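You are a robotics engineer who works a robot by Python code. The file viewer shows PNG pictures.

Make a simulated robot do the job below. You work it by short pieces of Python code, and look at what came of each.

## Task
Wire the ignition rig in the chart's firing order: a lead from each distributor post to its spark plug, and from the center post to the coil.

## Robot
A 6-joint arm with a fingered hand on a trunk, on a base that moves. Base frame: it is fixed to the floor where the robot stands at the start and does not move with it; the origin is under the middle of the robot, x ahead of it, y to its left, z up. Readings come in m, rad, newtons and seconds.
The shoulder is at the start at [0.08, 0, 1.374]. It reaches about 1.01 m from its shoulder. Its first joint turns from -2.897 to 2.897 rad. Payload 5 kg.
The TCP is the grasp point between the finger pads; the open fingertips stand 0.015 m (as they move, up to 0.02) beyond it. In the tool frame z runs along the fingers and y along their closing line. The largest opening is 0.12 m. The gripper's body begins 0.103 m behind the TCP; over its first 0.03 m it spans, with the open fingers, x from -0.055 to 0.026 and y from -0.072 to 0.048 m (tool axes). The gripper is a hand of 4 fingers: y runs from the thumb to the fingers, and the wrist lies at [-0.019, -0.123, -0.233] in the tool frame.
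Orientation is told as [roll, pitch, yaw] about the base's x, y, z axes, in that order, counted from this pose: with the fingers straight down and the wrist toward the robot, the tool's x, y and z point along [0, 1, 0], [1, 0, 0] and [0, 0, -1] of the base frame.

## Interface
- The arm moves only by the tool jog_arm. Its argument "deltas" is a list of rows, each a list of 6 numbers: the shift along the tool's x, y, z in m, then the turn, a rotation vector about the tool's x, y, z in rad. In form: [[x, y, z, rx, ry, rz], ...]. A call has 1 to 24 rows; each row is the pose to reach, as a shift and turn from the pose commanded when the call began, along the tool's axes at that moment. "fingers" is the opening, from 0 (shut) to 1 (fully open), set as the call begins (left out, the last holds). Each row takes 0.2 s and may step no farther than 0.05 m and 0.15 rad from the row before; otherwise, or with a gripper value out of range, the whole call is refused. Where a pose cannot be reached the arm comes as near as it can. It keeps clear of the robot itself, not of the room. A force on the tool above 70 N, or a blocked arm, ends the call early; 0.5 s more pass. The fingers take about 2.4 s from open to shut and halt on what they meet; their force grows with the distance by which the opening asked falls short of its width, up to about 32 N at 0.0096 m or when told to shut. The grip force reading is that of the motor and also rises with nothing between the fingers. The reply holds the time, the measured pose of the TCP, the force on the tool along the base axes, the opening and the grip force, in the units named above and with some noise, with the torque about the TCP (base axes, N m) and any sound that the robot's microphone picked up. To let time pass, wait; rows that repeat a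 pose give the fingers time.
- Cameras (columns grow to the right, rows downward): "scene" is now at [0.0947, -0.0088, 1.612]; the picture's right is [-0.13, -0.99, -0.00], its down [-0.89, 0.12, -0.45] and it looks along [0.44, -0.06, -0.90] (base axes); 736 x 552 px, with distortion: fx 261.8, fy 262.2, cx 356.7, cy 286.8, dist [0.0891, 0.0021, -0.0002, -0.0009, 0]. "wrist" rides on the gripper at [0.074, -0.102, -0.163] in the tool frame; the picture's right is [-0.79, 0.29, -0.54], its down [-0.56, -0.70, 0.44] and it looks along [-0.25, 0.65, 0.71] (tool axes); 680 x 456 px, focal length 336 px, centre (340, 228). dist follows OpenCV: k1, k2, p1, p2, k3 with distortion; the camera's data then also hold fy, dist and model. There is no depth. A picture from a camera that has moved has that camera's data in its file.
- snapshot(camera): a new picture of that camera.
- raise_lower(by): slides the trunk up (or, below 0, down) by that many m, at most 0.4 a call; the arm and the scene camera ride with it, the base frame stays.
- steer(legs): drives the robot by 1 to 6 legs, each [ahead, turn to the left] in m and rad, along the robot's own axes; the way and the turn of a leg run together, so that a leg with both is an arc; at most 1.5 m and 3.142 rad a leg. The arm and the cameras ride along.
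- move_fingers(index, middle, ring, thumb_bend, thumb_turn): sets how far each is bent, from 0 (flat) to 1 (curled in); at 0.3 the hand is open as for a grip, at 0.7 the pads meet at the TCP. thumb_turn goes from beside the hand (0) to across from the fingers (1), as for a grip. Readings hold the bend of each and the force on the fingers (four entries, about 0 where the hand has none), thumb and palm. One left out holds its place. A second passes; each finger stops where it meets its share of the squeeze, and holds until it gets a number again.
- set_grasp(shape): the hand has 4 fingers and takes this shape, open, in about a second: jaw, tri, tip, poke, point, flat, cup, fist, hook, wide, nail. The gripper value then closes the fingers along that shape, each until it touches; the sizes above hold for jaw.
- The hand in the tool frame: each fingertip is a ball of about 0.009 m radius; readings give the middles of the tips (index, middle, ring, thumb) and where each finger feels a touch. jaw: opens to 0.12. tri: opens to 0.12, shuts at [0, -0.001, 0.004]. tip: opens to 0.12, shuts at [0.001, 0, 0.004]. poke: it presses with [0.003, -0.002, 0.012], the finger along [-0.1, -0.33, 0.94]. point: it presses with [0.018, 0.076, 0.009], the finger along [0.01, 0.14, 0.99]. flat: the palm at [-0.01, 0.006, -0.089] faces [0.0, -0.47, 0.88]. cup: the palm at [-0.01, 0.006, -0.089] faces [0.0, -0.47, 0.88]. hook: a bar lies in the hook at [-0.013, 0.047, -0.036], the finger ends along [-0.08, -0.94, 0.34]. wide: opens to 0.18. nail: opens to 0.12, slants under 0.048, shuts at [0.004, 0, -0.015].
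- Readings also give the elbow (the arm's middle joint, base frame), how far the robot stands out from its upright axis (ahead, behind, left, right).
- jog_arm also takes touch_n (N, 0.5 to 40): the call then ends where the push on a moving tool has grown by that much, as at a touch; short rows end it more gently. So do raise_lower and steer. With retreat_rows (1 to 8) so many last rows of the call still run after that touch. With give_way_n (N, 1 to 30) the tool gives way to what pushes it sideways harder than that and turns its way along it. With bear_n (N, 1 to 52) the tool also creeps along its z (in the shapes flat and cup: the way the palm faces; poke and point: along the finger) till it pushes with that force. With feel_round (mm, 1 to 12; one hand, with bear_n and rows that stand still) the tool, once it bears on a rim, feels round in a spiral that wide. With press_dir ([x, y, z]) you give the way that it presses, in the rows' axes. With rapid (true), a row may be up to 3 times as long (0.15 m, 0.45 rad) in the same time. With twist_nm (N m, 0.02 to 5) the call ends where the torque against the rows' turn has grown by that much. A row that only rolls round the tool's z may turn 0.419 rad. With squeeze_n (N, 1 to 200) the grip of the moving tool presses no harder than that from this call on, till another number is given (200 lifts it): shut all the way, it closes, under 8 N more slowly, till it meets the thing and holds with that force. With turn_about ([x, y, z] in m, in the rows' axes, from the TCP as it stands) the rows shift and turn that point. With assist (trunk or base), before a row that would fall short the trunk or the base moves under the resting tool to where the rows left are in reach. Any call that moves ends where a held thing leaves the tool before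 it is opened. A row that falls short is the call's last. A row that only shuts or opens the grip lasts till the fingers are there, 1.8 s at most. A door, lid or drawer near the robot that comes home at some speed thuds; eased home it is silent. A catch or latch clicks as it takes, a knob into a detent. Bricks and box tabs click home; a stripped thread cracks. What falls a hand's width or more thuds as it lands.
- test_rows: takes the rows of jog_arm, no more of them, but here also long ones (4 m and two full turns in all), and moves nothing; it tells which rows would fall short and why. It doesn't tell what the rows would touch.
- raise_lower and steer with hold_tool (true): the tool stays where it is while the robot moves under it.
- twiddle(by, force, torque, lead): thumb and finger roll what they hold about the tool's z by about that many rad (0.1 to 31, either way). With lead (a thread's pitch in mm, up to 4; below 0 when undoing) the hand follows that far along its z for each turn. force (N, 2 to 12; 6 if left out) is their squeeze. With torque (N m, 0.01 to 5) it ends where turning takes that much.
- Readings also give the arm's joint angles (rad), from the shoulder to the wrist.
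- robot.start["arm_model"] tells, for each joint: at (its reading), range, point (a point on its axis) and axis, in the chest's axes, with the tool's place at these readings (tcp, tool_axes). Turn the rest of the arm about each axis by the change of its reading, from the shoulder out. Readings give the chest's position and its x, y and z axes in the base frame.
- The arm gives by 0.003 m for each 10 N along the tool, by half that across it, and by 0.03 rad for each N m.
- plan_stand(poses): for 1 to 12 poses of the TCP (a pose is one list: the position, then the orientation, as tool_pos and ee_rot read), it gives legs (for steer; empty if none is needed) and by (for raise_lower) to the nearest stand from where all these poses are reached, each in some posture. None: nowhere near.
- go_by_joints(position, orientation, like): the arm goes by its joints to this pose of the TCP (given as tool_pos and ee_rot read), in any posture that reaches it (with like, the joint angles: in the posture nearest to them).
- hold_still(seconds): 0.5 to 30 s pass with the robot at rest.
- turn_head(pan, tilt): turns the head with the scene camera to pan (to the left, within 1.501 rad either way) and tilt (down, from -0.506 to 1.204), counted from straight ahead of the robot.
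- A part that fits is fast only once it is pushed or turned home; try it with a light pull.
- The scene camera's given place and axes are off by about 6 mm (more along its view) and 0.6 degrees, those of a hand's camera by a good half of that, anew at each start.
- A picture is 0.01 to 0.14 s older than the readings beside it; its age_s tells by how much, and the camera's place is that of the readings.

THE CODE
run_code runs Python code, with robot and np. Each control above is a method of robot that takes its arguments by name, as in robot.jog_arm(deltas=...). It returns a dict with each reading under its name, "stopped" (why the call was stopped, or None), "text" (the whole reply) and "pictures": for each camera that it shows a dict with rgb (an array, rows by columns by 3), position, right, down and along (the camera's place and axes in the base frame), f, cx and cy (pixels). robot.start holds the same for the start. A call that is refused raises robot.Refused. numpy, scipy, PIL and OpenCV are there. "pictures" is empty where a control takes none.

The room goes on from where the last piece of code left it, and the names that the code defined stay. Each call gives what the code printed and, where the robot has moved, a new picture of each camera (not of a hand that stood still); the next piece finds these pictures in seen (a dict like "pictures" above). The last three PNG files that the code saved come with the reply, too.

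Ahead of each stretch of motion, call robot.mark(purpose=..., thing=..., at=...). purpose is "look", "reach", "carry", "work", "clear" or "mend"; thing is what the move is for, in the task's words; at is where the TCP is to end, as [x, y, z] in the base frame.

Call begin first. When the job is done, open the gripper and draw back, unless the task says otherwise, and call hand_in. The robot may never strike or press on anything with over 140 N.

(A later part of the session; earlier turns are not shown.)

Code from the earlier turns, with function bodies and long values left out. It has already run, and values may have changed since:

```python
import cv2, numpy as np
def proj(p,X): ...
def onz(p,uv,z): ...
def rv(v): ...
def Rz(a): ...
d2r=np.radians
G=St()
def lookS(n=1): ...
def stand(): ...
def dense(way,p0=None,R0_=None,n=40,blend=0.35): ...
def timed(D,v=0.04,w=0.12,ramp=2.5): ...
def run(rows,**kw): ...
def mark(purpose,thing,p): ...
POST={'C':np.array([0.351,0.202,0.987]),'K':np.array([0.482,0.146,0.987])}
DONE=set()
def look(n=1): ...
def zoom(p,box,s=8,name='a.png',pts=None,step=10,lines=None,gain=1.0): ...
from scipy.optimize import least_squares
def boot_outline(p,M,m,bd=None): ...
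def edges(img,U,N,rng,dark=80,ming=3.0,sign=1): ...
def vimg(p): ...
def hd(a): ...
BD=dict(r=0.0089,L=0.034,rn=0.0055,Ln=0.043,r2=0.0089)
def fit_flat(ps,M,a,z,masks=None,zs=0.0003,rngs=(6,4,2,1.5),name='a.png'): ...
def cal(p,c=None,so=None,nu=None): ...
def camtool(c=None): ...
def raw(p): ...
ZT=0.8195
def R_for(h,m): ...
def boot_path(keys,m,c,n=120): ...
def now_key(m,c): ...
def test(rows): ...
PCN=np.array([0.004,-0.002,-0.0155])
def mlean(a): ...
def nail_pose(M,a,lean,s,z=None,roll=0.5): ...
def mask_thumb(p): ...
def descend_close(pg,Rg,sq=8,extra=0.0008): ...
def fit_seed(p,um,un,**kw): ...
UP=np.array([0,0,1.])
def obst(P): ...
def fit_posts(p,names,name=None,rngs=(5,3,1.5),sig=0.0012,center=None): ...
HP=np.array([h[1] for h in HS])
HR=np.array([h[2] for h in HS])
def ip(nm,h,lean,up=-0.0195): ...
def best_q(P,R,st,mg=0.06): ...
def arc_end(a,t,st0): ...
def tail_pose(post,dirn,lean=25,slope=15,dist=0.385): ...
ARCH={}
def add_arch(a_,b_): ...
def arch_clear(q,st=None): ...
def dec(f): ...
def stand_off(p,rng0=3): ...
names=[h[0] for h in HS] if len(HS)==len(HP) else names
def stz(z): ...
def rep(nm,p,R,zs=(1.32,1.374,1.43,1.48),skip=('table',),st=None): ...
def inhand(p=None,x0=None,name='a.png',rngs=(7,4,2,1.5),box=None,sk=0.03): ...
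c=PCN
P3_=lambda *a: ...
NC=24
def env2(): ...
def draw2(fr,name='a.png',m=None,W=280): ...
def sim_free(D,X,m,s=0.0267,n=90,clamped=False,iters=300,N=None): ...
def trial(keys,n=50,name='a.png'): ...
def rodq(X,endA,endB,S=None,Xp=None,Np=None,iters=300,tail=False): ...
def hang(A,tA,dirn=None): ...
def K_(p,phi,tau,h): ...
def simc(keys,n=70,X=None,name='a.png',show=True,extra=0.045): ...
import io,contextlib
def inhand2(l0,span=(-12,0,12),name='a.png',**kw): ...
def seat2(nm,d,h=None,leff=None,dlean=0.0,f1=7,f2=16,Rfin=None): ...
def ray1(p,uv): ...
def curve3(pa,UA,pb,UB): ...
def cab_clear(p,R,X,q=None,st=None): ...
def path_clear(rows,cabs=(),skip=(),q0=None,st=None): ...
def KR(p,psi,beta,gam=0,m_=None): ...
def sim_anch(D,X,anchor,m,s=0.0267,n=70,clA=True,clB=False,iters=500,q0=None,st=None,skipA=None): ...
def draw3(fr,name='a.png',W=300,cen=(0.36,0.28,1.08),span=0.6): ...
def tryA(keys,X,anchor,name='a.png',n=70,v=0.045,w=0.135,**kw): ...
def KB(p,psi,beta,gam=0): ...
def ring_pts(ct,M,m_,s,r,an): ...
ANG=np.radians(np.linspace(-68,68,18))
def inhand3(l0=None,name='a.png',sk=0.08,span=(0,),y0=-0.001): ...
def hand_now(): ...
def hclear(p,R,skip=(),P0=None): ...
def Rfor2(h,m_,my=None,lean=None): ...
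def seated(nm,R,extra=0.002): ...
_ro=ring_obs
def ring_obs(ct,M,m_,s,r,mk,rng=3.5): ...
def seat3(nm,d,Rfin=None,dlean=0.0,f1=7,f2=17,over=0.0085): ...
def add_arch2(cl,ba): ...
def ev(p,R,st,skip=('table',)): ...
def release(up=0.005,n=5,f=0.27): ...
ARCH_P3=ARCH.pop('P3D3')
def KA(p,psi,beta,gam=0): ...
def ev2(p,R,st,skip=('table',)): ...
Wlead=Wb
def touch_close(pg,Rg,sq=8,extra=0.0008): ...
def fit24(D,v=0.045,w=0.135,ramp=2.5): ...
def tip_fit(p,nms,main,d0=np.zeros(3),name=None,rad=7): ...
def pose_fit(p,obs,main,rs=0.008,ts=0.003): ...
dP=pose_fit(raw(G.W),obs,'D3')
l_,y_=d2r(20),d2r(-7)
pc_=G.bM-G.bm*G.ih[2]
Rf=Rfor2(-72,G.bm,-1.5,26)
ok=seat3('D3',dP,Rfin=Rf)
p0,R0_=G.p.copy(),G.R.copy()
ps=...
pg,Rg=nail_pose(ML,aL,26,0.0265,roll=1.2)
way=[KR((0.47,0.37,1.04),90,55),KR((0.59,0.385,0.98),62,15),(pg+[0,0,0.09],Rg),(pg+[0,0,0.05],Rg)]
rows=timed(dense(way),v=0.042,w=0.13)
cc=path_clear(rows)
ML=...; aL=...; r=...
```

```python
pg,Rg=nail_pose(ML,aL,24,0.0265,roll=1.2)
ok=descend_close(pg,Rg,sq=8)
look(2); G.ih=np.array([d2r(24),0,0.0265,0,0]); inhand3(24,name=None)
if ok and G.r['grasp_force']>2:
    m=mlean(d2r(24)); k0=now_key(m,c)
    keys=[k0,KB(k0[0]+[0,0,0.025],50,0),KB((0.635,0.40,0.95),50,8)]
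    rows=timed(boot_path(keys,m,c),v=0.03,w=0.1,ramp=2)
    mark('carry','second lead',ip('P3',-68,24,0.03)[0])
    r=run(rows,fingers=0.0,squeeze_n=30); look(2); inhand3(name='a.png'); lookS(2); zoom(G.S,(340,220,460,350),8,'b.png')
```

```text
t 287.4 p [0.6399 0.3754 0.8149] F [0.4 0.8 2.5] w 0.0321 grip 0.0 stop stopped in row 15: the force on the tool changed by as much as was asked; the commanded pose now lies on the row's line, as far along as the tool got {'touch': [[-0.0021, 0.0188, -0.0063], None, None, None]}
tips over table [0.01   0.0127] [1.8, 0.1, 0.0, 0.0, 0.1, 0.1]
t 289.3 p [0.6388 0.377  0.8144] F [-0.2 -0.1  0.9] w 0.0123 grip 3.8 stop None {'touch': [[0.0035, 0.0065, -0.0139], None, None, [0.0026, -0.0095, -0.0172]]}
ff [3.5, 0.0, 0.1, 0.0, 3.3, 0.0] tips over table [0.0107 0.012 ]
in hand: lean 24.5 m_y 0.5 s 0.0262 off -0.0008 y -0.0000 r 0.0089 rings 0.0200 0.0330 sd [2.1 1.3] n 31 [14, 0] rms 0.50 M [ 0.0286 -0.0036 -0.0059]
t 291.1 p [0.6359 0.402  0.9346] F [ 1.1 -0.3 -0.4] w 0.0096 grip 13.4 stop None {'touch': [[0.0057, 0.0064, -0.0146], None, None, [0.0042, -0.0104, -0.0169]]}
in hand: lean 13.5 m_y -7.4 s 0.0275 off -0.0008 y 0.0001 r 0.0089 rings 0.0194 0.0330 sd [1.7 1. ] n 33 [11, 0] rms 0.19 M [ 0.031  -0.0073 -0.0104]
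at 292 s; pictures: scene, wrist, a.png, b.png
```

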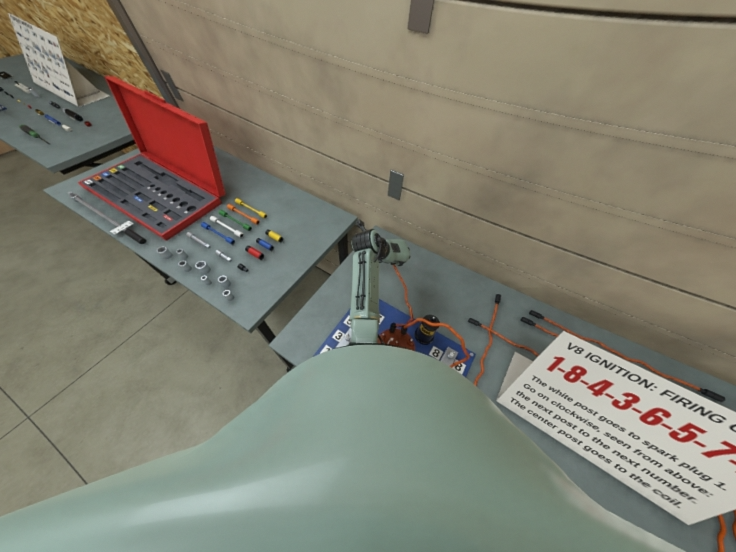

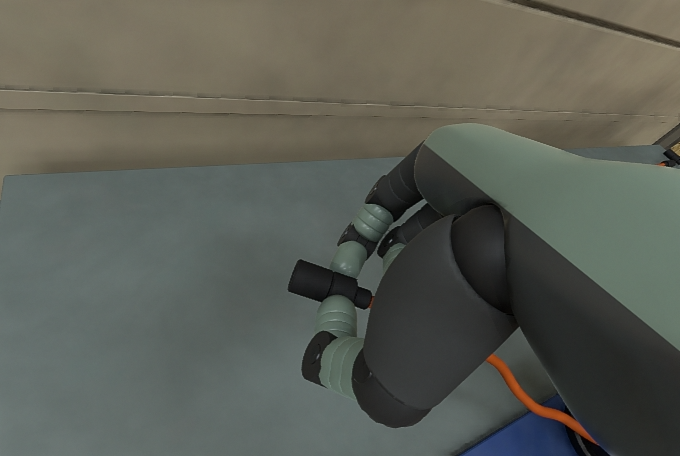

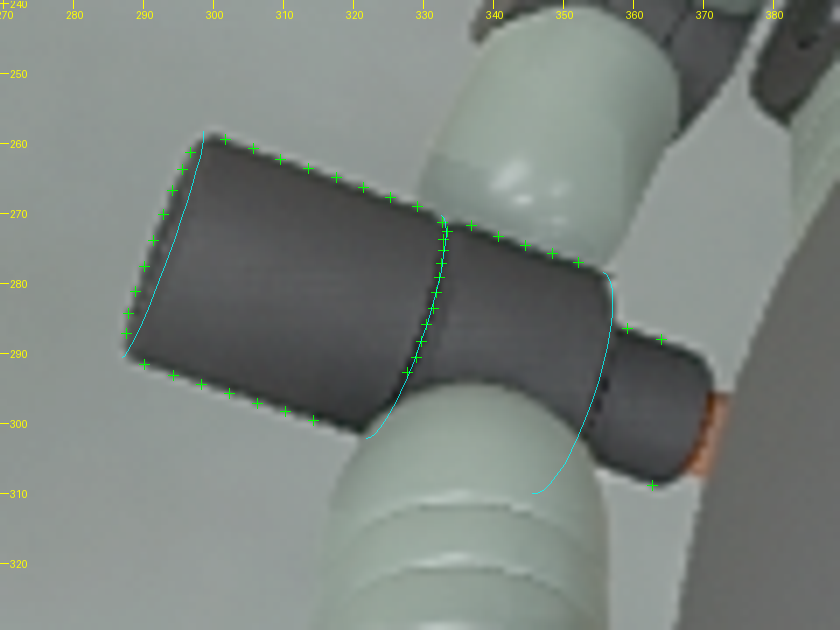

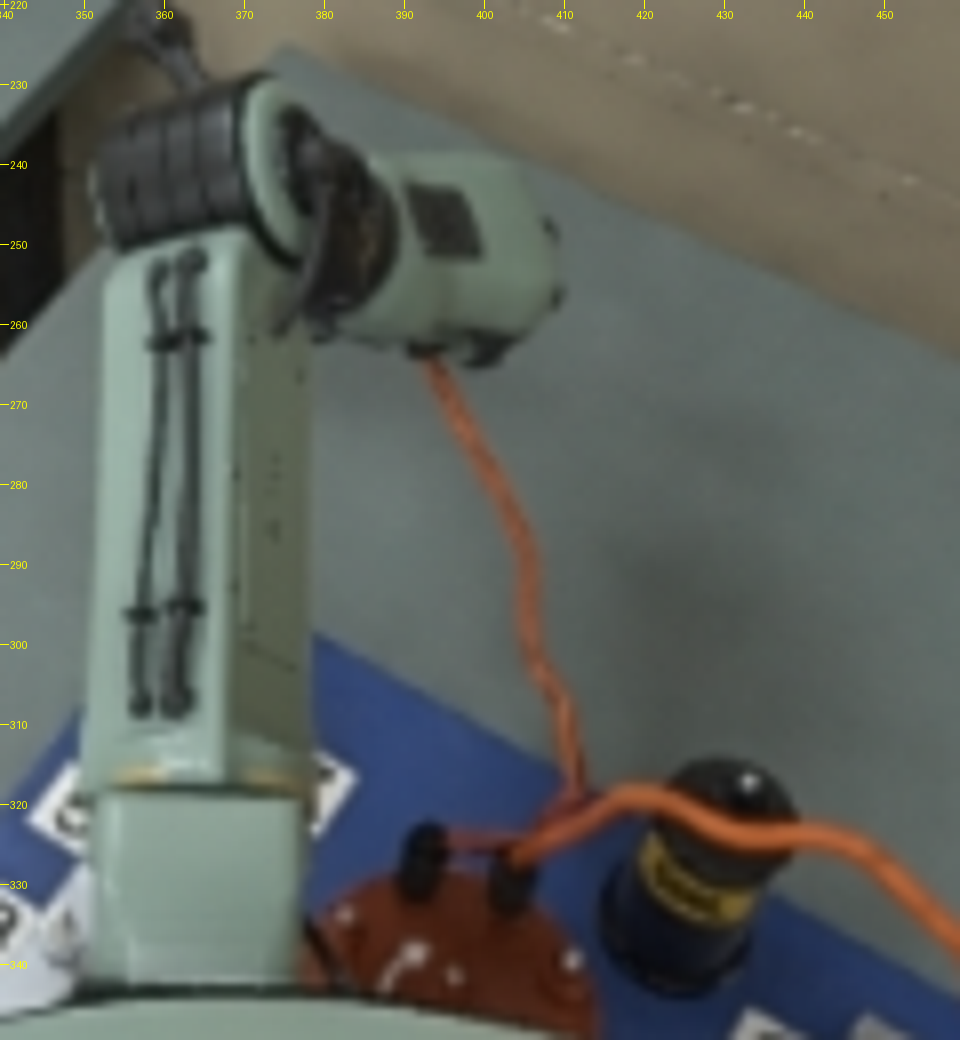

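```python
m=mlean(d2r(11)); k0=now_key(m,c); print(np.degrees(k0[1:]))
A=POST['D3']+[0,0,0.023]; B=G.p+G.R@(PCN-m*0.016); t=np.linspace(0,1,NC+1)[:,None]
X0=A*(1-t)+B*t+np.sin(np.pi*t**0.75)*np.array([0.04,-0.06,-0.07])
topP=POST['P3']+[0,0,0.027]
kA=[k0,KB((0.645,0.46,1.05),48,12),KB((0.58,0.53,1.08),60,40),KB((0.46,0.54,1.07),82,65),KB((0.345,0.46,1.02),105,85),KB(topP+[0,0.012,0.05],112,90),KB(topP+[0,0,0.028],112,90)]
oA,rowsA=tryA(kA,X0,'D3',clA=False,clB=True,n=60)
print([round(float(o[0][:,2].max()),3) for o in oA[::5]])
```

```text
[49.8054 -4.9495 -0.0308]
row 12 of 21 unreachable [0.4531 0.5243 1.0633] last q [-0.5242  0.8778  0.7669 -1.0121 -1.9973  0.6423]
[0.634 0.4   0.95 ] dist 0.296 dir [-0.99  0.01 -0.12] mom -10.7 F 129
[0.644 0.433 1.014] dist 0.315 dir [-0.99  0.03 -0.1 ] mom -11.8 F 136
[0.638 0.483 1.063] dist 0.348 dir [-0.98  0.05 -0.16] mom -4.2 F 122
[0.585 0.529 1.08 ] dist 0.354 dir [-0.99  0.   -0.15] mom -4.8 F 85
[0.512 0.538 1.076] dist 0.329 dir [-0.99 -0.   -0.13] mom -6.6 F 77
[0.438 0.536 1.065] dist 0.305 dir [-0.99 -0.01 -0.13] mom -7.3 F 78
[0.38  0.497 1.041] dist 0.259 dir [-0.99 -0.   -0.15] mom -4.3 F 85
[0.335 0.445 1.014] dist 0.208 dir [-0.98 -0.   -0.17] mom -0.8 F 95
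[0.308 0.382 0.989] dist 0.157 dir [-0.98 -0.   -0.2 ] mom 2.8 F 108
[0.308 0.366 0.963] dist 0.146 dir [-0.97 -0.   -0.22] mom 5.5 F 122
[1.008, 1.008, 1.045, 1.094, 1.127, 1.142, 1.151, 1.155, 1.16, 1.161, 1.161, 1.16]
at 292 s; pictures: a.png
```

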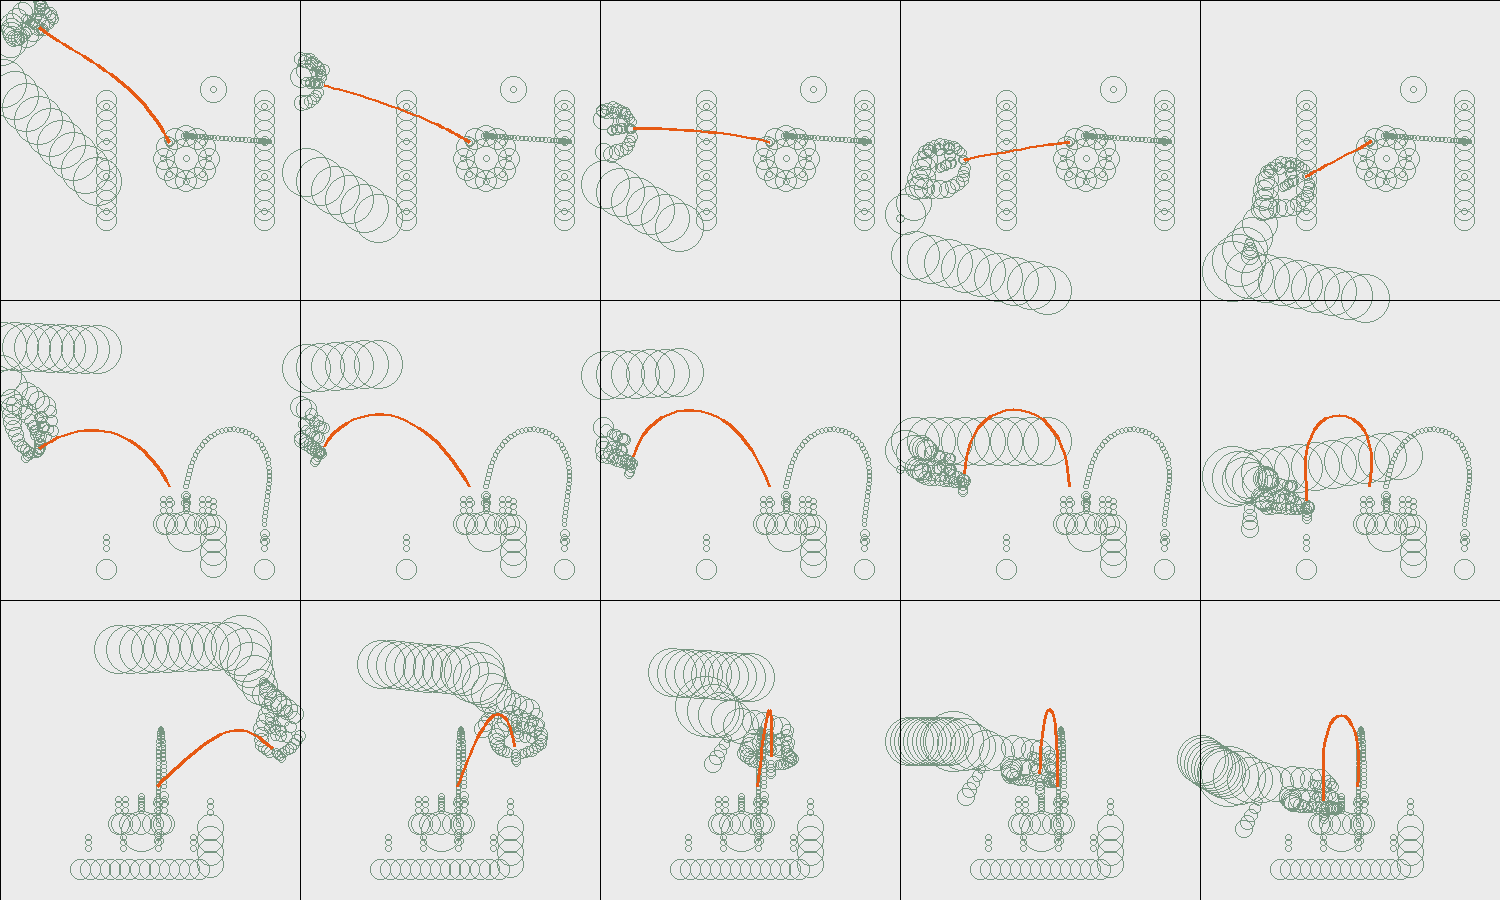

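```python
m=mlean(d2r(9)); k0=now_key(m,c)
kA=[k0,KB((0.645,0.462,1.05),53,10),KB((0.58,0.53,1.075),72,36),KB((0.46,0.53,1.06),99,58),KB((0.35,0.455,1.015),113,80),KB(topP+[0,0.012,0.05],114,87),KB(topP+[0,0,0.028],114,88)]
D=boot_path(kA,m,c,n=400); rows=fit24(D,v=0.042,w=0.13); cc=path_clear(rows)
def fit_posts2(p,nms,d0=np.zeros(3),name=None):
    keep={k:v.copy() for k,v in POST.items()}; d=np.array(d0,float)
    try:
        for it in range(3):
            for k in POST: POST[k]=keep[k]+d
            with contextlib.redirect_stdout(io.StringIO()) as f_: dd=fit_posts(p,nms,name if it==2 else None,rngs=(5,3,1.5) if it==0 else (2.5,1.5),sig=0.002)
            d=d+dd
    finally:
        for k in POST: POST[k]=keep[k]
    print('posts',(d*1000).round(1),f_.getvalue().strip()); return d
if cc and test(rows):
    r=run(rows); look(2); inhand3(10,span=(-10,0,10)); dP=fit_posts2(raw(G.W),['P3','P5','P7','P1'],[0,0.003,0],'b.png')
    print('mouth-post',G.p+G.R@G.bM-POST['P3']-dP,G.R@G.bm)
```

```text
rows 22 clear (0.046, 'idx', 'P3', 21) joint margin 0.12 max step 0.14 end q [-0.88  0.01  1.56 -1.41 -1.87  0.17]
   P6D4 hand [0.17, 'idx'] 21 arm 0.103 0
every row is in reach
t 296.4 p [0.3167 0.3546 0.9641] F [-0.3 -0.2  0.6] w 0.0086 grip 13.7 stop None {'touch': [[0.0055, 0.0059, -0.0153], None, None, [0.0039, -0.0109, -0.0167]]}
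in hand: lean 18.6 m_y 3.7 s 0.0281 off -0.0007 y -0.0003 r 0.0089 rings 0.0204 0.0330 sd [1.7 1.1] n 33 [14, 0] rms 0.56 M [ 0.031  -0.0024 -0.0072]
posts [ 0.1  1.6 -1.2] posts shift [ 0. -0. -0.] sd [0.2 0.2 0.2] n 90 med res 0.43
mouth-post [ 0.0029 -0.0039  0.0299] [ 0.1118 -0.0924 -0.9894]
at 298 s; pictures: scene, wrist, a.png, b.png
```

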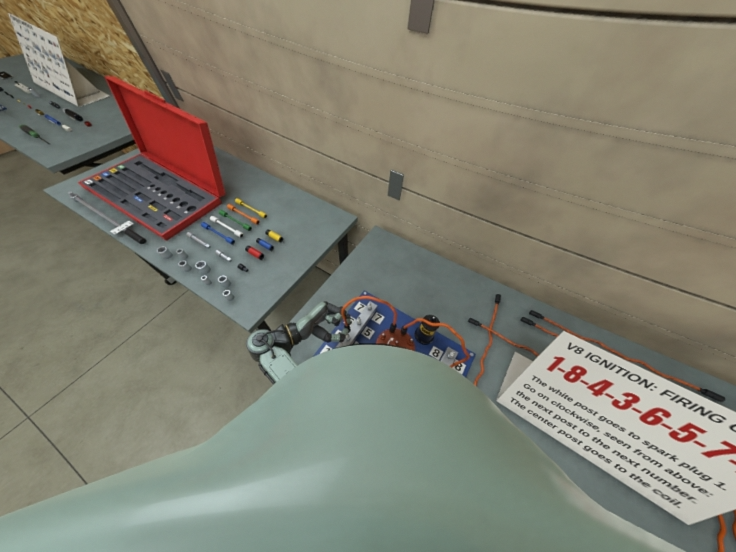

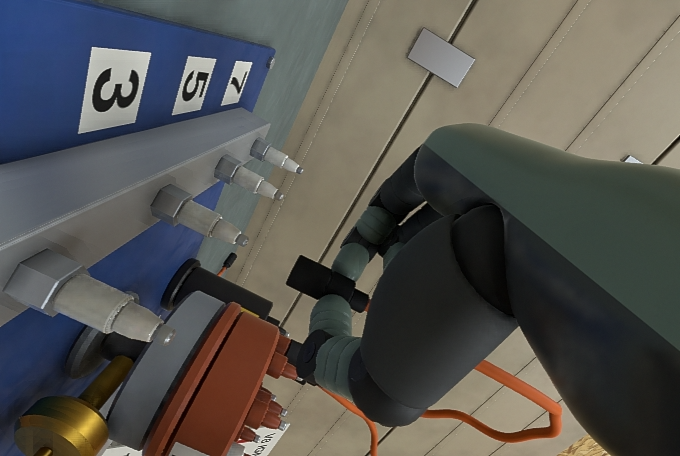

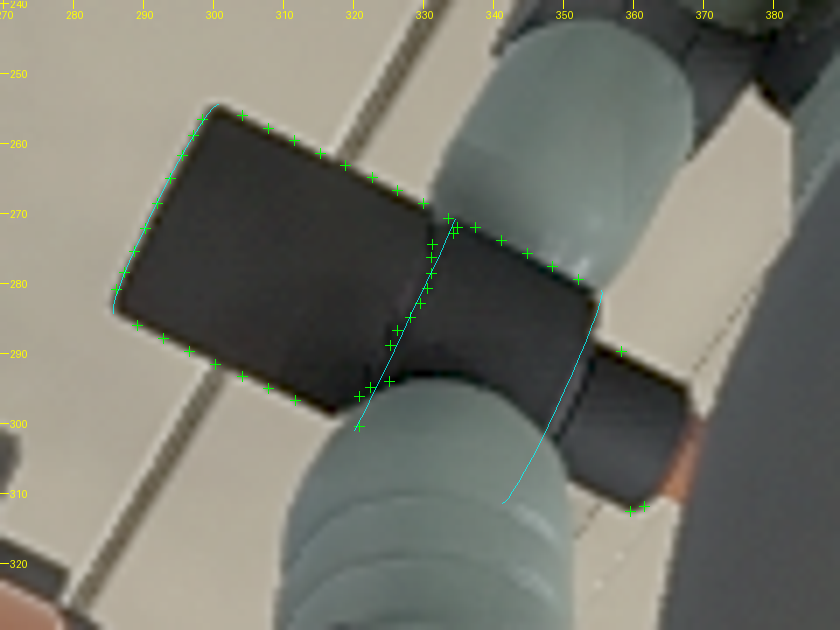

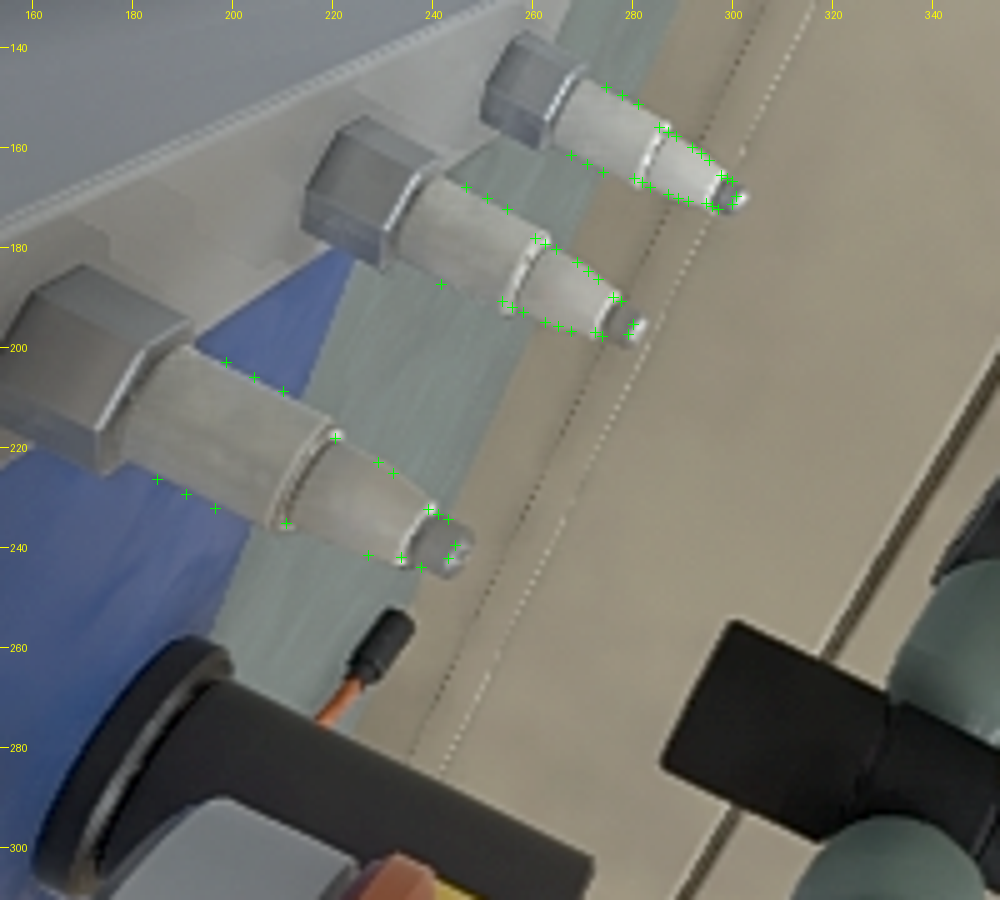

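```python
def inhand4(l0=None,name='a.png',sk=0.07,span=(0,),y0=-0.001):
    with contextlib.redirect_stdout(io.StringIO()):
        if l0 is not None or len(span)>1: inhand2(np.degrees(G.ih[0]) if l0 is None else l0,span,name=None)
        M0,m0=inhand(name=None)
    p=G.W; tips=p['tips']; ct=camtool(); ct['rgb']=p['rgb']; th,ti=tips[3],tips[0]
    mid=(ti+th)/2+np.array([0,y0,0]); mid[0]=0.5*mid[0]+0.5*0.0037; s0=G.ih[2]; pc0=M0-m0*s0
    def pose(x):
        mm=np.array([np.cos(x[0])*np.cos(x[1]),np.sin(x[1]),np.sin(x[0])*np.cos(x[1])]); n=np.array([-np.sin(x[0]),0,np.cos(x[0])])
        return mid+np.array([0,x[4],0])+n*x[3]+mm*x[2],mm
    tu=proj(ct,th)[0]; mk=lambda U:(np.linalg.norm(U-tu,axis=1)>25)&(U[:,0]<tu[0]+28)&~((U[:,1]>tu[1])&(U[:,0]>tu[0]-24))
    f=lambda x: boot_outline(ct,*pose(x),dict(BD,r=x[5],r2=x[5],rn=x[5]*0.61)); img=vimg(ct)
    ray_=M0-ct['position']; ray_/=np.linalg.norm(ray_); ax=np.cross(m0,ray_); ax/=np.linalg.norm(ax); sols=[]
    sig=np.array([0.5,sk,0.006,0.003,0.0006,0.00015,0.0006])
    for da in (-9,0,9):
        m_=rv(ax*d2r(da))@m0; x=np.r_[np.arctan2(m_[2],m_[0]),np.arcsin(m_[1]),s0,0,0,0.0088,0.0202]
        d_=pc0-mid; x[3]=d_@np.array([-np.sin(x[0]),0,np.cos(x[0])]); x[4]=d_[1]; x[2]+=d_@m_
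        x0=x.copy(); x0[0]=np.arctan2(m0[2],m0[0]); x0[1]=-0.06; x0[2]=s0; x0[3:5]=0
        for rng in (3.5,2.5,2):
            U,N=f(x); E,ok=edges(img,U,N,min(rng,2.5),80); ok&=mk(U); Er,Nr,okr=_ro(ct,*pose(x),x[6],x[5],mk,rng)
            res=lambda y: np.r_[((f(y)[0]-E)*N).sum(1)[ok]/0.4,((proj(ct,ring_pts(ct,*pose(y),y[6],y[5],ANG))-Er)*Nr).sum(1)[okr]/0.4,(y-x0)/sig]
            s=least_squares(res,x,loss='cauchy',x_scale=sig); x=s.x
        sols.append((s.cost-0.8*(ok.sum()+okr.sum()),x,np.r_[E[ok],Er[okr]],ok.sum(),okr.sum()))
    sols.sort(key=lambda z:z[0]); _,x,pts,n1,n2=sols[0]; M,m_=pose(x)
    G.bM,G.bm=M,m_; G.ih=np.r_[x[0],0,x[2],x[3],0,x[5]]
    print('in hand: lean %.1f m_y %.1f s %.4f off %.4f y %.4f r %.4f ring %.4f'%(np.degrees(x[0]),np.degrees(x[1]),*x[2:]),'n',n1,n2,'M',M.round(4),[(round(z[0],1),np.degrees(z[1][:2]).round(0).tolist()) for z in sols])
    if name: zoom(ct,(270,240,390,330),7,name,pts=pts,lines=[proj(ct,ring_pts(ct,M,m_,s_,x[5],np.linspace(-1.5,1.5,20))) for s_ in (0,x[6])],gain=1.8)
    return M,m_
look(2); inhand4(name='b.png'); dP=fit_posts2(raw(G.W),['P3','P5','P7','P1'],dP)
Rf=R_for(d2r(-67),G.bm); print(ev2(*seated('P3',Rf,0.004),stand(),('P3',)))
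ok=seat3('P3',dP+[0,0,0.0008],Rfin=Rf); print(ok)
look(1); zoom(G.W,(220,200,420,380),5,'a.png',gain=1.4)
```

```text
in hand: lean 17.7 m_y 3.1 s 0.0285 off -0.0013 y -0.0006 r 0.0089 ring 0.0205 n 34 11 M [ 0.0314 -0.0031 -0.0081] [(np.float64(-27.1), [18.0, 3.0]), (np.float64(-25.2), [9.0, -3.0]), (np.float64(-22.5), [12.0, -0.0])]
posts [ 0.   1.8 -1.2] posts shift [ 0.1 -0.  -0. ] sd [0.2 0.2 0.2] n 91 med res 0.56
q2 0.01 q3 1.50 q6 -1.81 q7 0.28 c (0.013, 'thumb', 'P1') ar [0.19]
mouth-post [ 0.002  -0.0035  0.029 ] tilt 0.0 turn 7.3
t 300.8 p [0.3183 0.3544 0.9215] F [ 0.6  1.3 -2.2] w 0.009 grip 30.5 stop stopped in row 11: the force on the tool changed by as much as was asked; the commanded pose now lies on the row's line, as far along as the tool got {'touch': [[0.0047, 0.007, -0.0148], None, None, [0.0029, -0.0102, -0.0174]]}
pinch rel [-0.0007  0.0001 -0.0137] F [ 0.6  1.3 -2.2]
t 302.7 p [0.3195 0.3565 0.9147] F [ 2.   0.8 16.4] w 0.0099 grip 30.5 stop None {'touch': [[0.0044, 0.0065, -0.0154], None, None, [0.0037, -0.009, -0.0175]], 'heard': 'snap'}
pinch rel [ 0.0005  0.0022 -0.0204] snap [25.5, 0.1, 0.0, 0.1, 26.6, 0.1]
True
at 303 s; pictures: scene, wrist, b.png, a.png
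```

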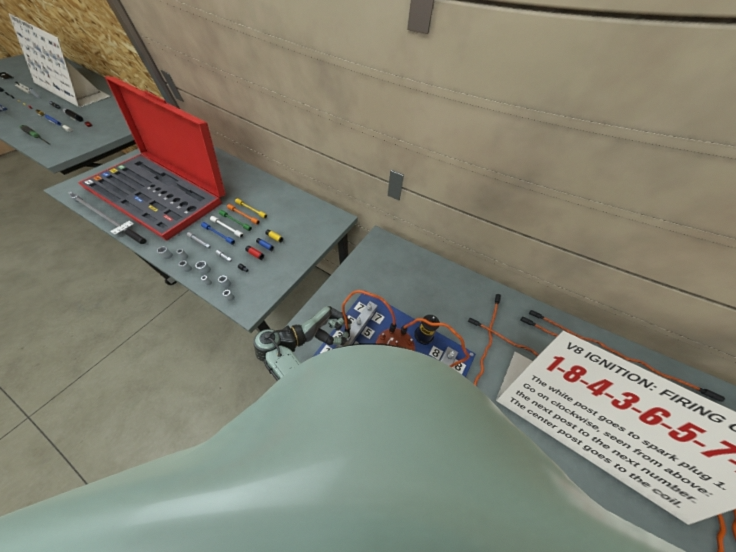

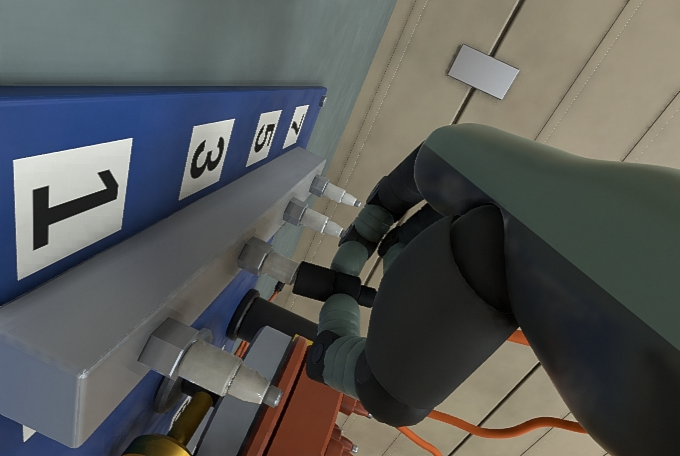

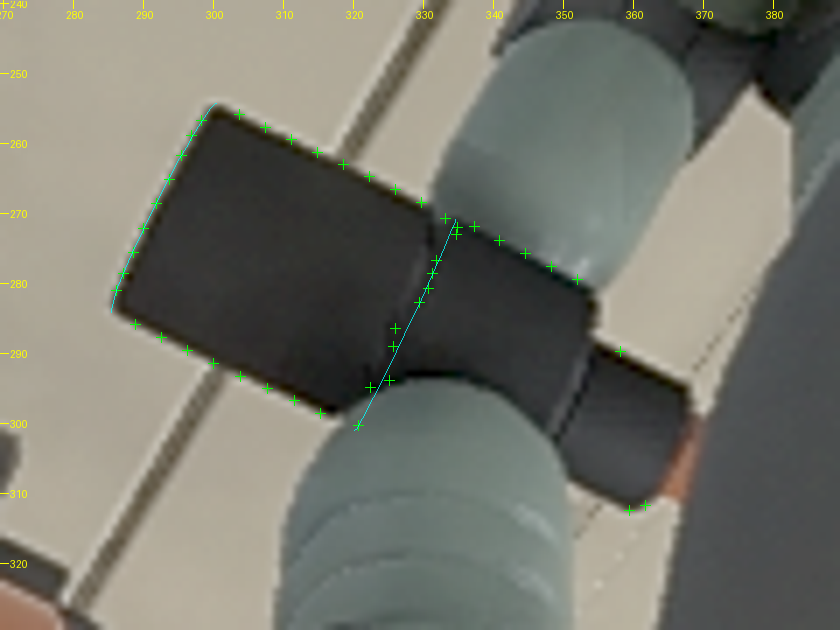

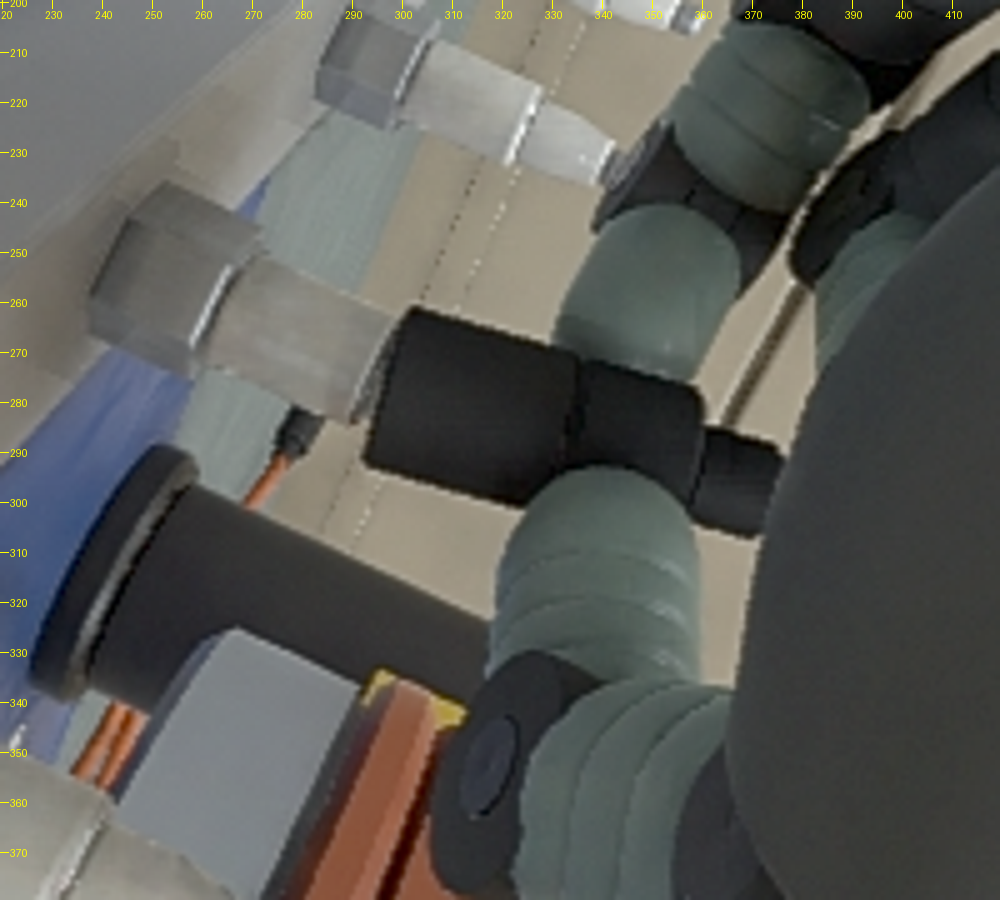

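```python
DONE.add('P3'); ARCH['P3D3']=ARCH_P3; look(1); p0,R0_=G.p.copy(),G.R.copy()
mark('clear','lead on plug 3',p0+hd(d2r(105))*0.07+[0,0,0.025])
r=release(up=0.007,n=4)
R1=Rz(d2r(4))@R0_
rows=timed(dense([(G.p+hd(d2r(112))*0.025+[0,0,0.005],R0_),(G.p+hd(d2r(100))*0.07+[0,0,0.02],R1)]),v=0.022,ramp=1.5)
cc=path_clear(rows,skip=('P3',))
if cc and r['gripper_width']>0.018:
    r=run(rows); look(2); lookS(2); ps=cal(G.S); zoom(G.S,(300,260,480,370),7,'a.png',lines=[proj(ps,X) for X in ARCH.values()]); zoom(G.W,(200,200,420,380),5,'b.png',gain=1.4)
```

```text
t 304.0 p [0.3186 0.355  0.9173] F [ 0.8 -0.7 -0.3] w 0.036 grip 0.2 stop None {}
rows 5 clear (0.019, 'thumb', 'P1', 0) joint margin 0.16 max step 0.04 end q [-0.93  0.12  1.44 -1.28 -1.84  0.24]
   P6D4 hand [0.1909, 'thumb'] 0 arm 0.27 2
   P3D3 hand [0.003, 'thumb'] 0 arm 0.151 0
t 305.4 p [0.3074 0.425  0.9374] F [-1.   0.3  0.3] w 0.0336 grip 0.0 stop None {}
at 305 s; pictures: scene, wrist, a.png, b.png
```

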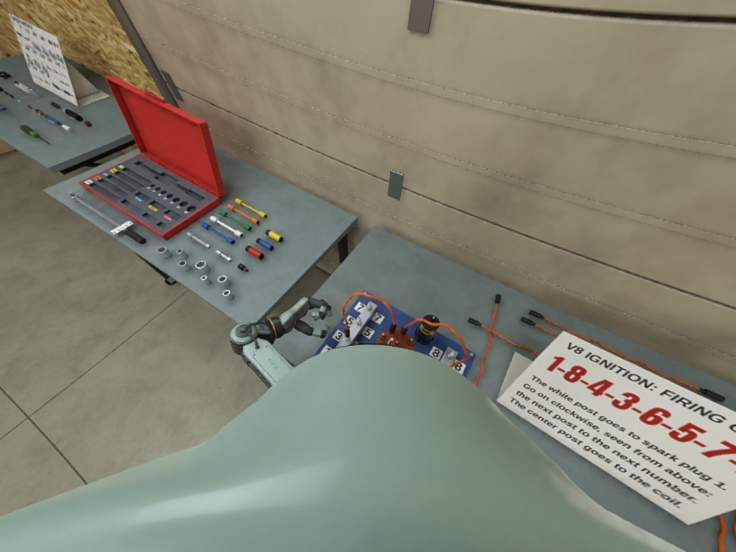

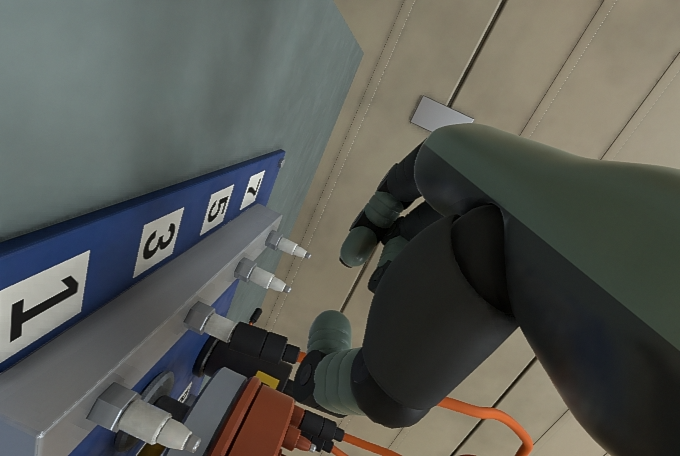

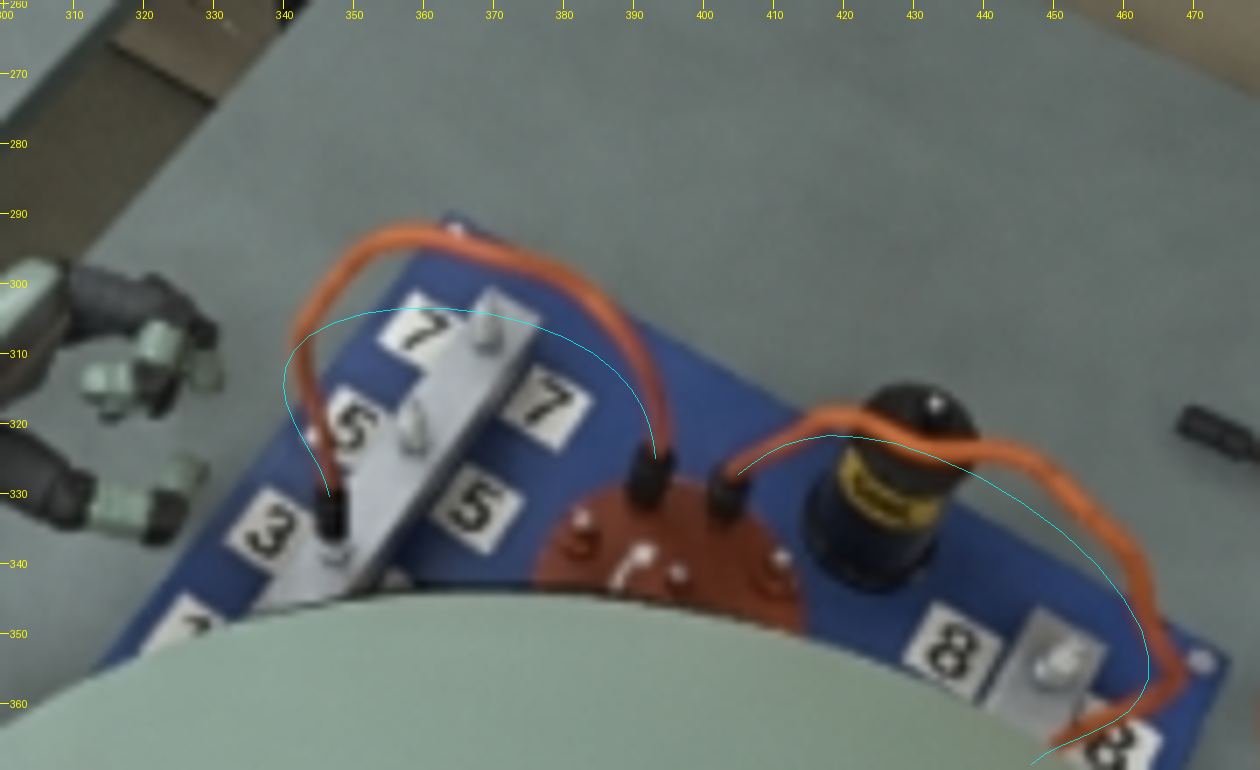

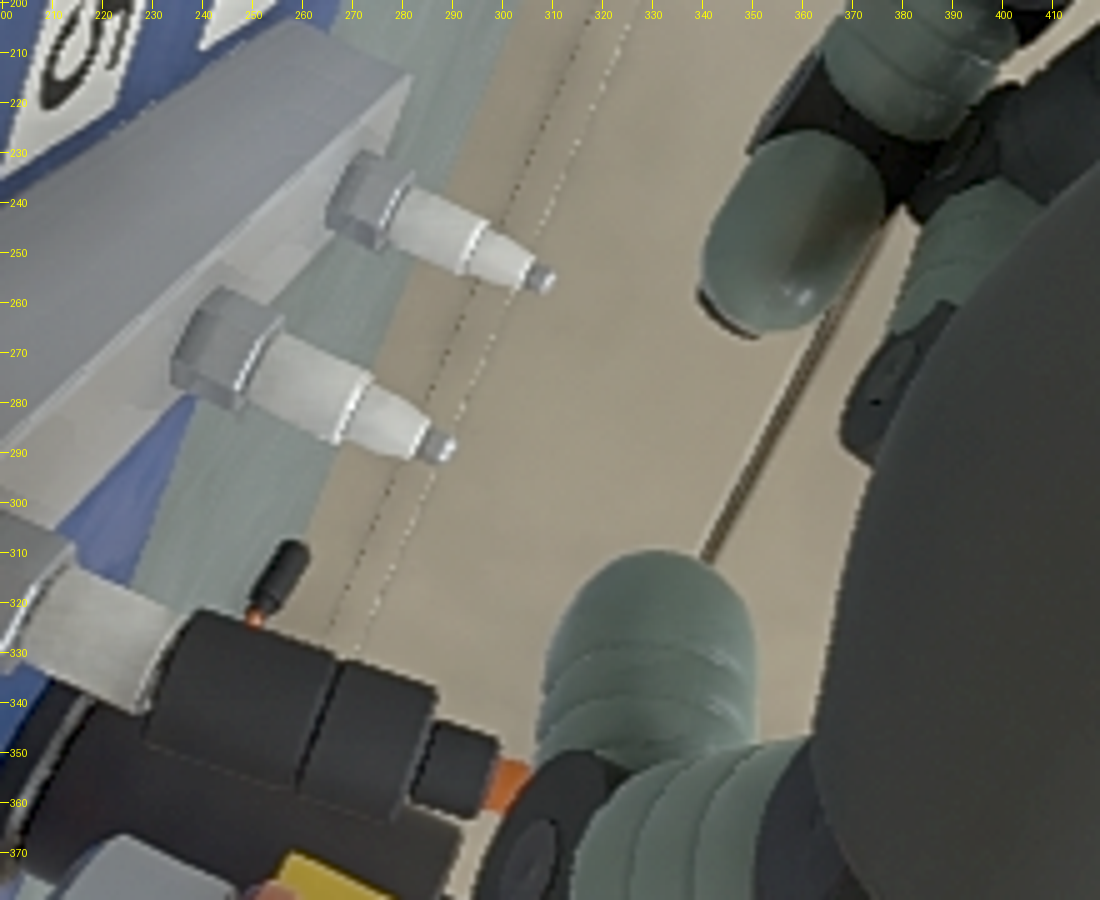

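```python
ARCH['P3D3']=ARCH_P3+(np.sin(np.linspace(0,np.pi,NC+1))**2)[:,None]*np.array([0.02,0.011,-0.002])
def nat(cl,ba):
    A=POST[cl]+[0,0,0.023]; B=POST[ba]+[0,0,0.023]; t=np.linspace(0,1,NC+1)[:,None]
    X=(1-t)**3*A+3*t*(1-t)**2*(A+[0,0,0.25])+3*t*t*(1-t)*(B+[0,0,0.2])+t**3*B
    return rodq(X,(A,UP),(B,None),iters=3000)[0]
PAIR=[('P5','D5'),('K','C'),('P4','D2'),('P7','D6'),('P8','D1'),('P2','D7'),('P1','D0')]
NAT={a+b:nat(a,b) for a,b in PAIR}
for k,X in NAT.items(): print(k,'top',X[X[:,2].argmax()].round(3))
def scan(nm,done,hoops,lean=24,hs=range(-100,101,10)):
    global DONE
    keep=DONE; DONE=set(done); o=[]
    for h in hs:
        p,R=ip(nm,h,lean,-0.021); hc=hclear(p,R,skip=(nm,),P0=HP)[0][0]
        cc=min([(cab_clear(p,R,X[1:-1])[0],k) for k,X in hoops.items()])
        if hc>-0.0035: o.append('%d:%.0f/%.0f%s'%(h,hc*1000,cc[0]*1000,cc[1][:2] if cc[0]<0.005 else ''))
    DONE=keep; print(nm,' '.join(o))
def scan_order(order):
    done=set(DONE); hoops=dict(ARCH)
    for a,b in order:
        scan(a,done,hoops); scan(b,done,hoops); done|={a,b}; hoops[a+b]=NAT[a+b]
scan_order(PAIR)
```

```text
P5D5 top [0.377 0.286 1.114]
KC top [0.412 0.181 1.163]
P4D2 top [0.323 0.139 1.11 ]
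P7D6 top [0.4   0.274 1.102]
P8D1 top [0.385 0.137 1.1  ]
P2D7 top [0.264 0.096 1.124]
P1D0 top [0.261 0.303 1.119]
P5 -100:19/32 -90:13/26 -80:8/18 -70:2/10 -10:-1/-16P3 100:-2/34
D5 -10:-2/8 0:-3/13 30:-2/25 40:2/14 50:4/-7P6 60:6/-27P6 70:2/-24P6 80:-2/-3P6
K -100:29/-38P5 -90:21/-46P5 -80:14/-28P3 -70:4/-36P3 0:2/-3P6 10:6/-27P6 20:9/-34P6 30:15/-9P6 40:24/17 50:30/38 60:18/48 80:-3/58 90:20/62 100:30/70
C -40:1/9 -30:5/14 -20:5/20 -10:6/26 0:8/28 10:6/25 20:5/22 30:4/18 40:-1/13
P4 -80:-3/33 -70:2/39 -60:8/44 -50:9/50 -40:11/56 -30:15/60 -20:19/62 -10:26/64 0:22/65 10:18/62 20:13/60 30:8/57 40:6/54 50:6/49 60:8/43 70:14/37 80:19/32 90:13/26 100:-0/18
D2 -100:-2/-20P3 -90:2/-1P3 -80:5/12 -70:2/16 -60:-0/21 -50:-0/25 -40:0/30 -30:3/31 -20:7/26 -10:1/22
P7 -100:19/32 -90:13/26 -80:8/19 -70:2/11 -10:-1/-20P5 90:19/27 100:24/33
D6 0:-2/6 10:4/11 20:4/13 30:-0/-4P4 60:-3/-14P4 70:1/-18P6 80:4/-38P6 90:0/-17P6
P8 -10:-1/-16P6
D1 -50:0/19 -40:4/24 -30:4/28 -20:1/30 -10:-0/31 0:-0/33 10:1/33 20:5/29 30:4/25 40:-2/12
P2 -100:12/24 -90:19/28 -80:24/33 -70:29/38 -60:35/44 -50:40/50 -40:44/55 -30:44/60 -20:44/62 -10:44/64 0:44/65 10:44/62 20:44/60 30:44/57 40:42/54 50:38/50 60:32/43 70:25/37 80:19/32 90:13/26 100:8/19
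D7 -20:1/7 -10:-2/12 20:-1/29 30:3/28 40:2/9 50:-2/-10P4
P1 -100:12/23 -90:19/27 -80:24/31 -70:29/36 -60:35/42 -50:40/47 -40:44/53 -30:44/59 -20:44/62 -10:44/64 0:44/65 10:44/63 20:44/60 30:44/58 40:42/55 50:22/39 60:6/4P2
D0 -10:-2/19 0:0/20
at 305 s; pictures: none, as the robot has not moved
```

```python
pw=Wlead
for uv in [(228,100),(357,109)]: print(onz(pw,np.array(uv,float),ZT+0.002).round(4))
def parts_clear(p,R,X):
    Xd=np.concatenate([np.linspace(a,b,4) for a,b in zip(X[:-1],X[1:])]); d=(np.linalg.norm((p+HP@R.T)[:,None]-Xd[None],axis=2)-HR[:,None]-0.0035).min(1)
    return min(d),names[d.argmin()]
def Rins(h,le,my=0): return Rfor2(h,mlean(d2r(le)),my,le)
def pose_at(nm,h,le,my=0,s=0.027,dz=-0.021):
    R=Rins(h,le,my); return POST[nm]+[0,0,s+dz]-R@PCN,R
print('K from left')
for le in (25,35,45):
    for h in (-90,-105,-120):
        p,R=pose_at('K',h,le); o=[]
        for a_,z in ((0,1.47),(0,1.55),(0.04,1.5)):
            st=(*arc_end(a_,0,stand()),z); q=best_q(p,R,st,0.03); o.append('-' if q is None else 'q6 %.2f ar %s'%(q[4],list(arch_clear(q,st).values())))
        print(le,h,hclear(p,R,('K',),HP)[0],parts_clear(p,R,ARCH['P3D3']),o)
print('P8')
DONE|={'P4'}
for le in (10,25,35,45,55,65):
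    o=[]
    for h in range(-180,180,10):
        b=None
        for my in (-10,0,10):
            p,R=pose_at('P8',h,le,my); hc=hclear(p,R,('P8',),HP)[0]; cc=parts_clear(p,R,ARCH['P6D4'][1:])[0]
            sc_=min(hc[0],cc+0.012)
            if b is None or sc_>b[0]: b=(sc_,my,hc,cc)
        if b[0]>0.001: o.append('%d(%d):%.0f%s/%.0f'%(h,b[1],b[2][0]*1000,b[2][2],b[3]*1000))
    print(le,' '.join(o))
DONE-={'P4'}
```

```text
[ 0.6112 -0.1261  0.8215]
[ 0.4169 -0.1244  0.8215]
K from left
25 -90 (0.0217, 'thumb', 'D4') (np.float64(-0.03883747070586821), 'flange') ['q6 -1.54 ar [0.03, -0.035]', 'q6 -1.45 ar [0.03, -0.035]', 'q6 -1.51 ar [0.03, -0.035]']
25 -105 (0.0297, 'idx', 'coil') (np.float64(0.010350362524023233), 'flange') ['q6 -1.75 ar [0.042, -0.024]', 'q6 -1.67 ar [0.042, -0.035]', 'q6 -1.74 ar [0.042, -0.028]']
25 -120 (0.0297, 'idx', 'coil') (np.float64(0.0660119751006906), 'flange') ['q6 -1.94 ar [0.057, -0.021]', 'q6 -1.86 ar [0.057, -0.032]', 'q6 -1.93 ar [0.057, -0.026]']
35 -90 (0.025, 'thumb', 'D4') (np.float64(-0.053269945496045384), 'flange') ['q6 -1.53 ar [0.031, -0.05]', 'q6 -1.41 ar [0.031, -0.05]', 'q6 -1.49 ar [0.031, -0.05]']
35 -105 (0.0296, 'idx', 'coil') (np.float64(-0.005677422356933196), 'flange') ['q6 -1.74 ar [0.041, -0.053]', 'q6 -1.63 ar [0.041, -0.042]', 'q6 -1.71 ar [0.041, -0.052]']
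35 -120 (0.0296, 'idx', 'coil') (np.float64(0.04679245412441725), 'flange') ['q6 -1.92 ar [0.055, -0.046]', 'q6 -1.82 ar [0.055, -0.026]', 'q6 -1.90 ar [0.055, -0.044]']
45 -90 (0.0277, 'thumb', 'D4') (np.float64(-0.021774433336880682), 'flange') ['q6 -1.52 ar [0.027, -0.018]', 'q6 -1.37 ar [0.027, -0.018]', 'q6 -1.46 ar [0.027, -0.018]']
45 -105 (0.0296, 'idx', 'coil') (np.float64(-0.007510533121186765), 'flange') ['q6 -1.72 ar [0.04, -0.026]', 'q6 -1.59 ar [0.04, -0.013]', 'q6 -1.67 ar [0.04, -0.022]']
45 -120 (0.0296, 'idx', 'coil') (np.float64(0.0332239659496982), 'flange') ['q6 -1.89 ar [0.053, -0.022]', 'q6 -1.77 ar [0.053, -0.003]', 'q6 -1.86 ar [0.053, -0.018]']
P8
10 -180(-10):14coil/64 -170(10):4coil/61 100(-10):6chart/38 110(0):26chart/45 120(10):36P6/51 130(10):38railR/57 140(10):38railR/59 150(10):37coil/61 160(10):32coil/63 170(10):24coil/65
25 -180(-10):14coil/64 -170(10):5coil/60 110(-10):22chart/40 120(0):35P6/42 130(10):41railR/48 140(-10):42P6/54 150(-10):38coil/58 160(-10):33coil/60 170(-10):24coil/62
35 -180(-10):13coil/60 -170(10):7coil/59 -160(10):5coil/57 -150(10):3coil/54 -140(10):1K/48 110(-10):12chart/36 120(10):36chart/35 130(10):42railR/41 140(-10):42P6/46 150(-10):38coil/49 160(-10):32coil/53 170(-10):24coil/57
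45 -180(10):14coil/59 -170(10):12coil/58 -160(10):13coil/55 -150(10):14coil/50 -140(10):13K/26 -130(10):8K/2 -50(10):2P6/-6 60(-10):1P6/2 100(10):5chart/19 110(10):25P6/23 120(0):32P6/29 130(10):36P6/35 140(-10):40P6/38 150(-10):39coil/40 160(-10):32coil/43 170(-10):23coil/47
55 -180(10):19coil/51 -170(10):20coil/53 -160(10):22coil/42 -150(10):26coil/21 -140(0):18coil/10 -130(-10):10coil/6 10(0):18P6/-8 20(-10):20P6/-5 30(-10):15P6/-3 40(-10):11P6/-2 50(-10):8P6/-3 60(-10):6chart/3 80(10):2chart/7 90(10):17P6/13 100(0):22chart/22 110(0):26P6/23 120(-10):27P6/32 130(-10):32P6/32 140(-10):36P6/31 150(-10):36P6/32 160(-10):32coil/34 170(-10):22coil/37
65 -180(10):26coil/40 -170(10):29coil/23 -160(10):34coil/6 -150(0):23coil/7 -140(-10):11coil/19 -130(-10):16coil/-6 -80(0):5P6/-9 -70(-10):6D7/3 -30(10):30coil/-4 -20(10):28coil/-1 -10(10):27coil/3 0(10):22P6/4 10(0):30P6/6 20(0):23P6/7 30(-10):30P6/9 40(-10):24P6/9 50(-10):20P6/7 60(-10):7chart/5 70(10):13P6/8 80(10):17P6/5 90(10):14P6/7 100(0):22P6/19 110(0):24P6/19 120(-10):24P6/29 130(-10):28P6/30 140(10):31coil/32 150(-10):29P6/26 160(-10):30P6/26 170(10):25coil/41
at 305 s; pictures: none, as the robot has not moved
```

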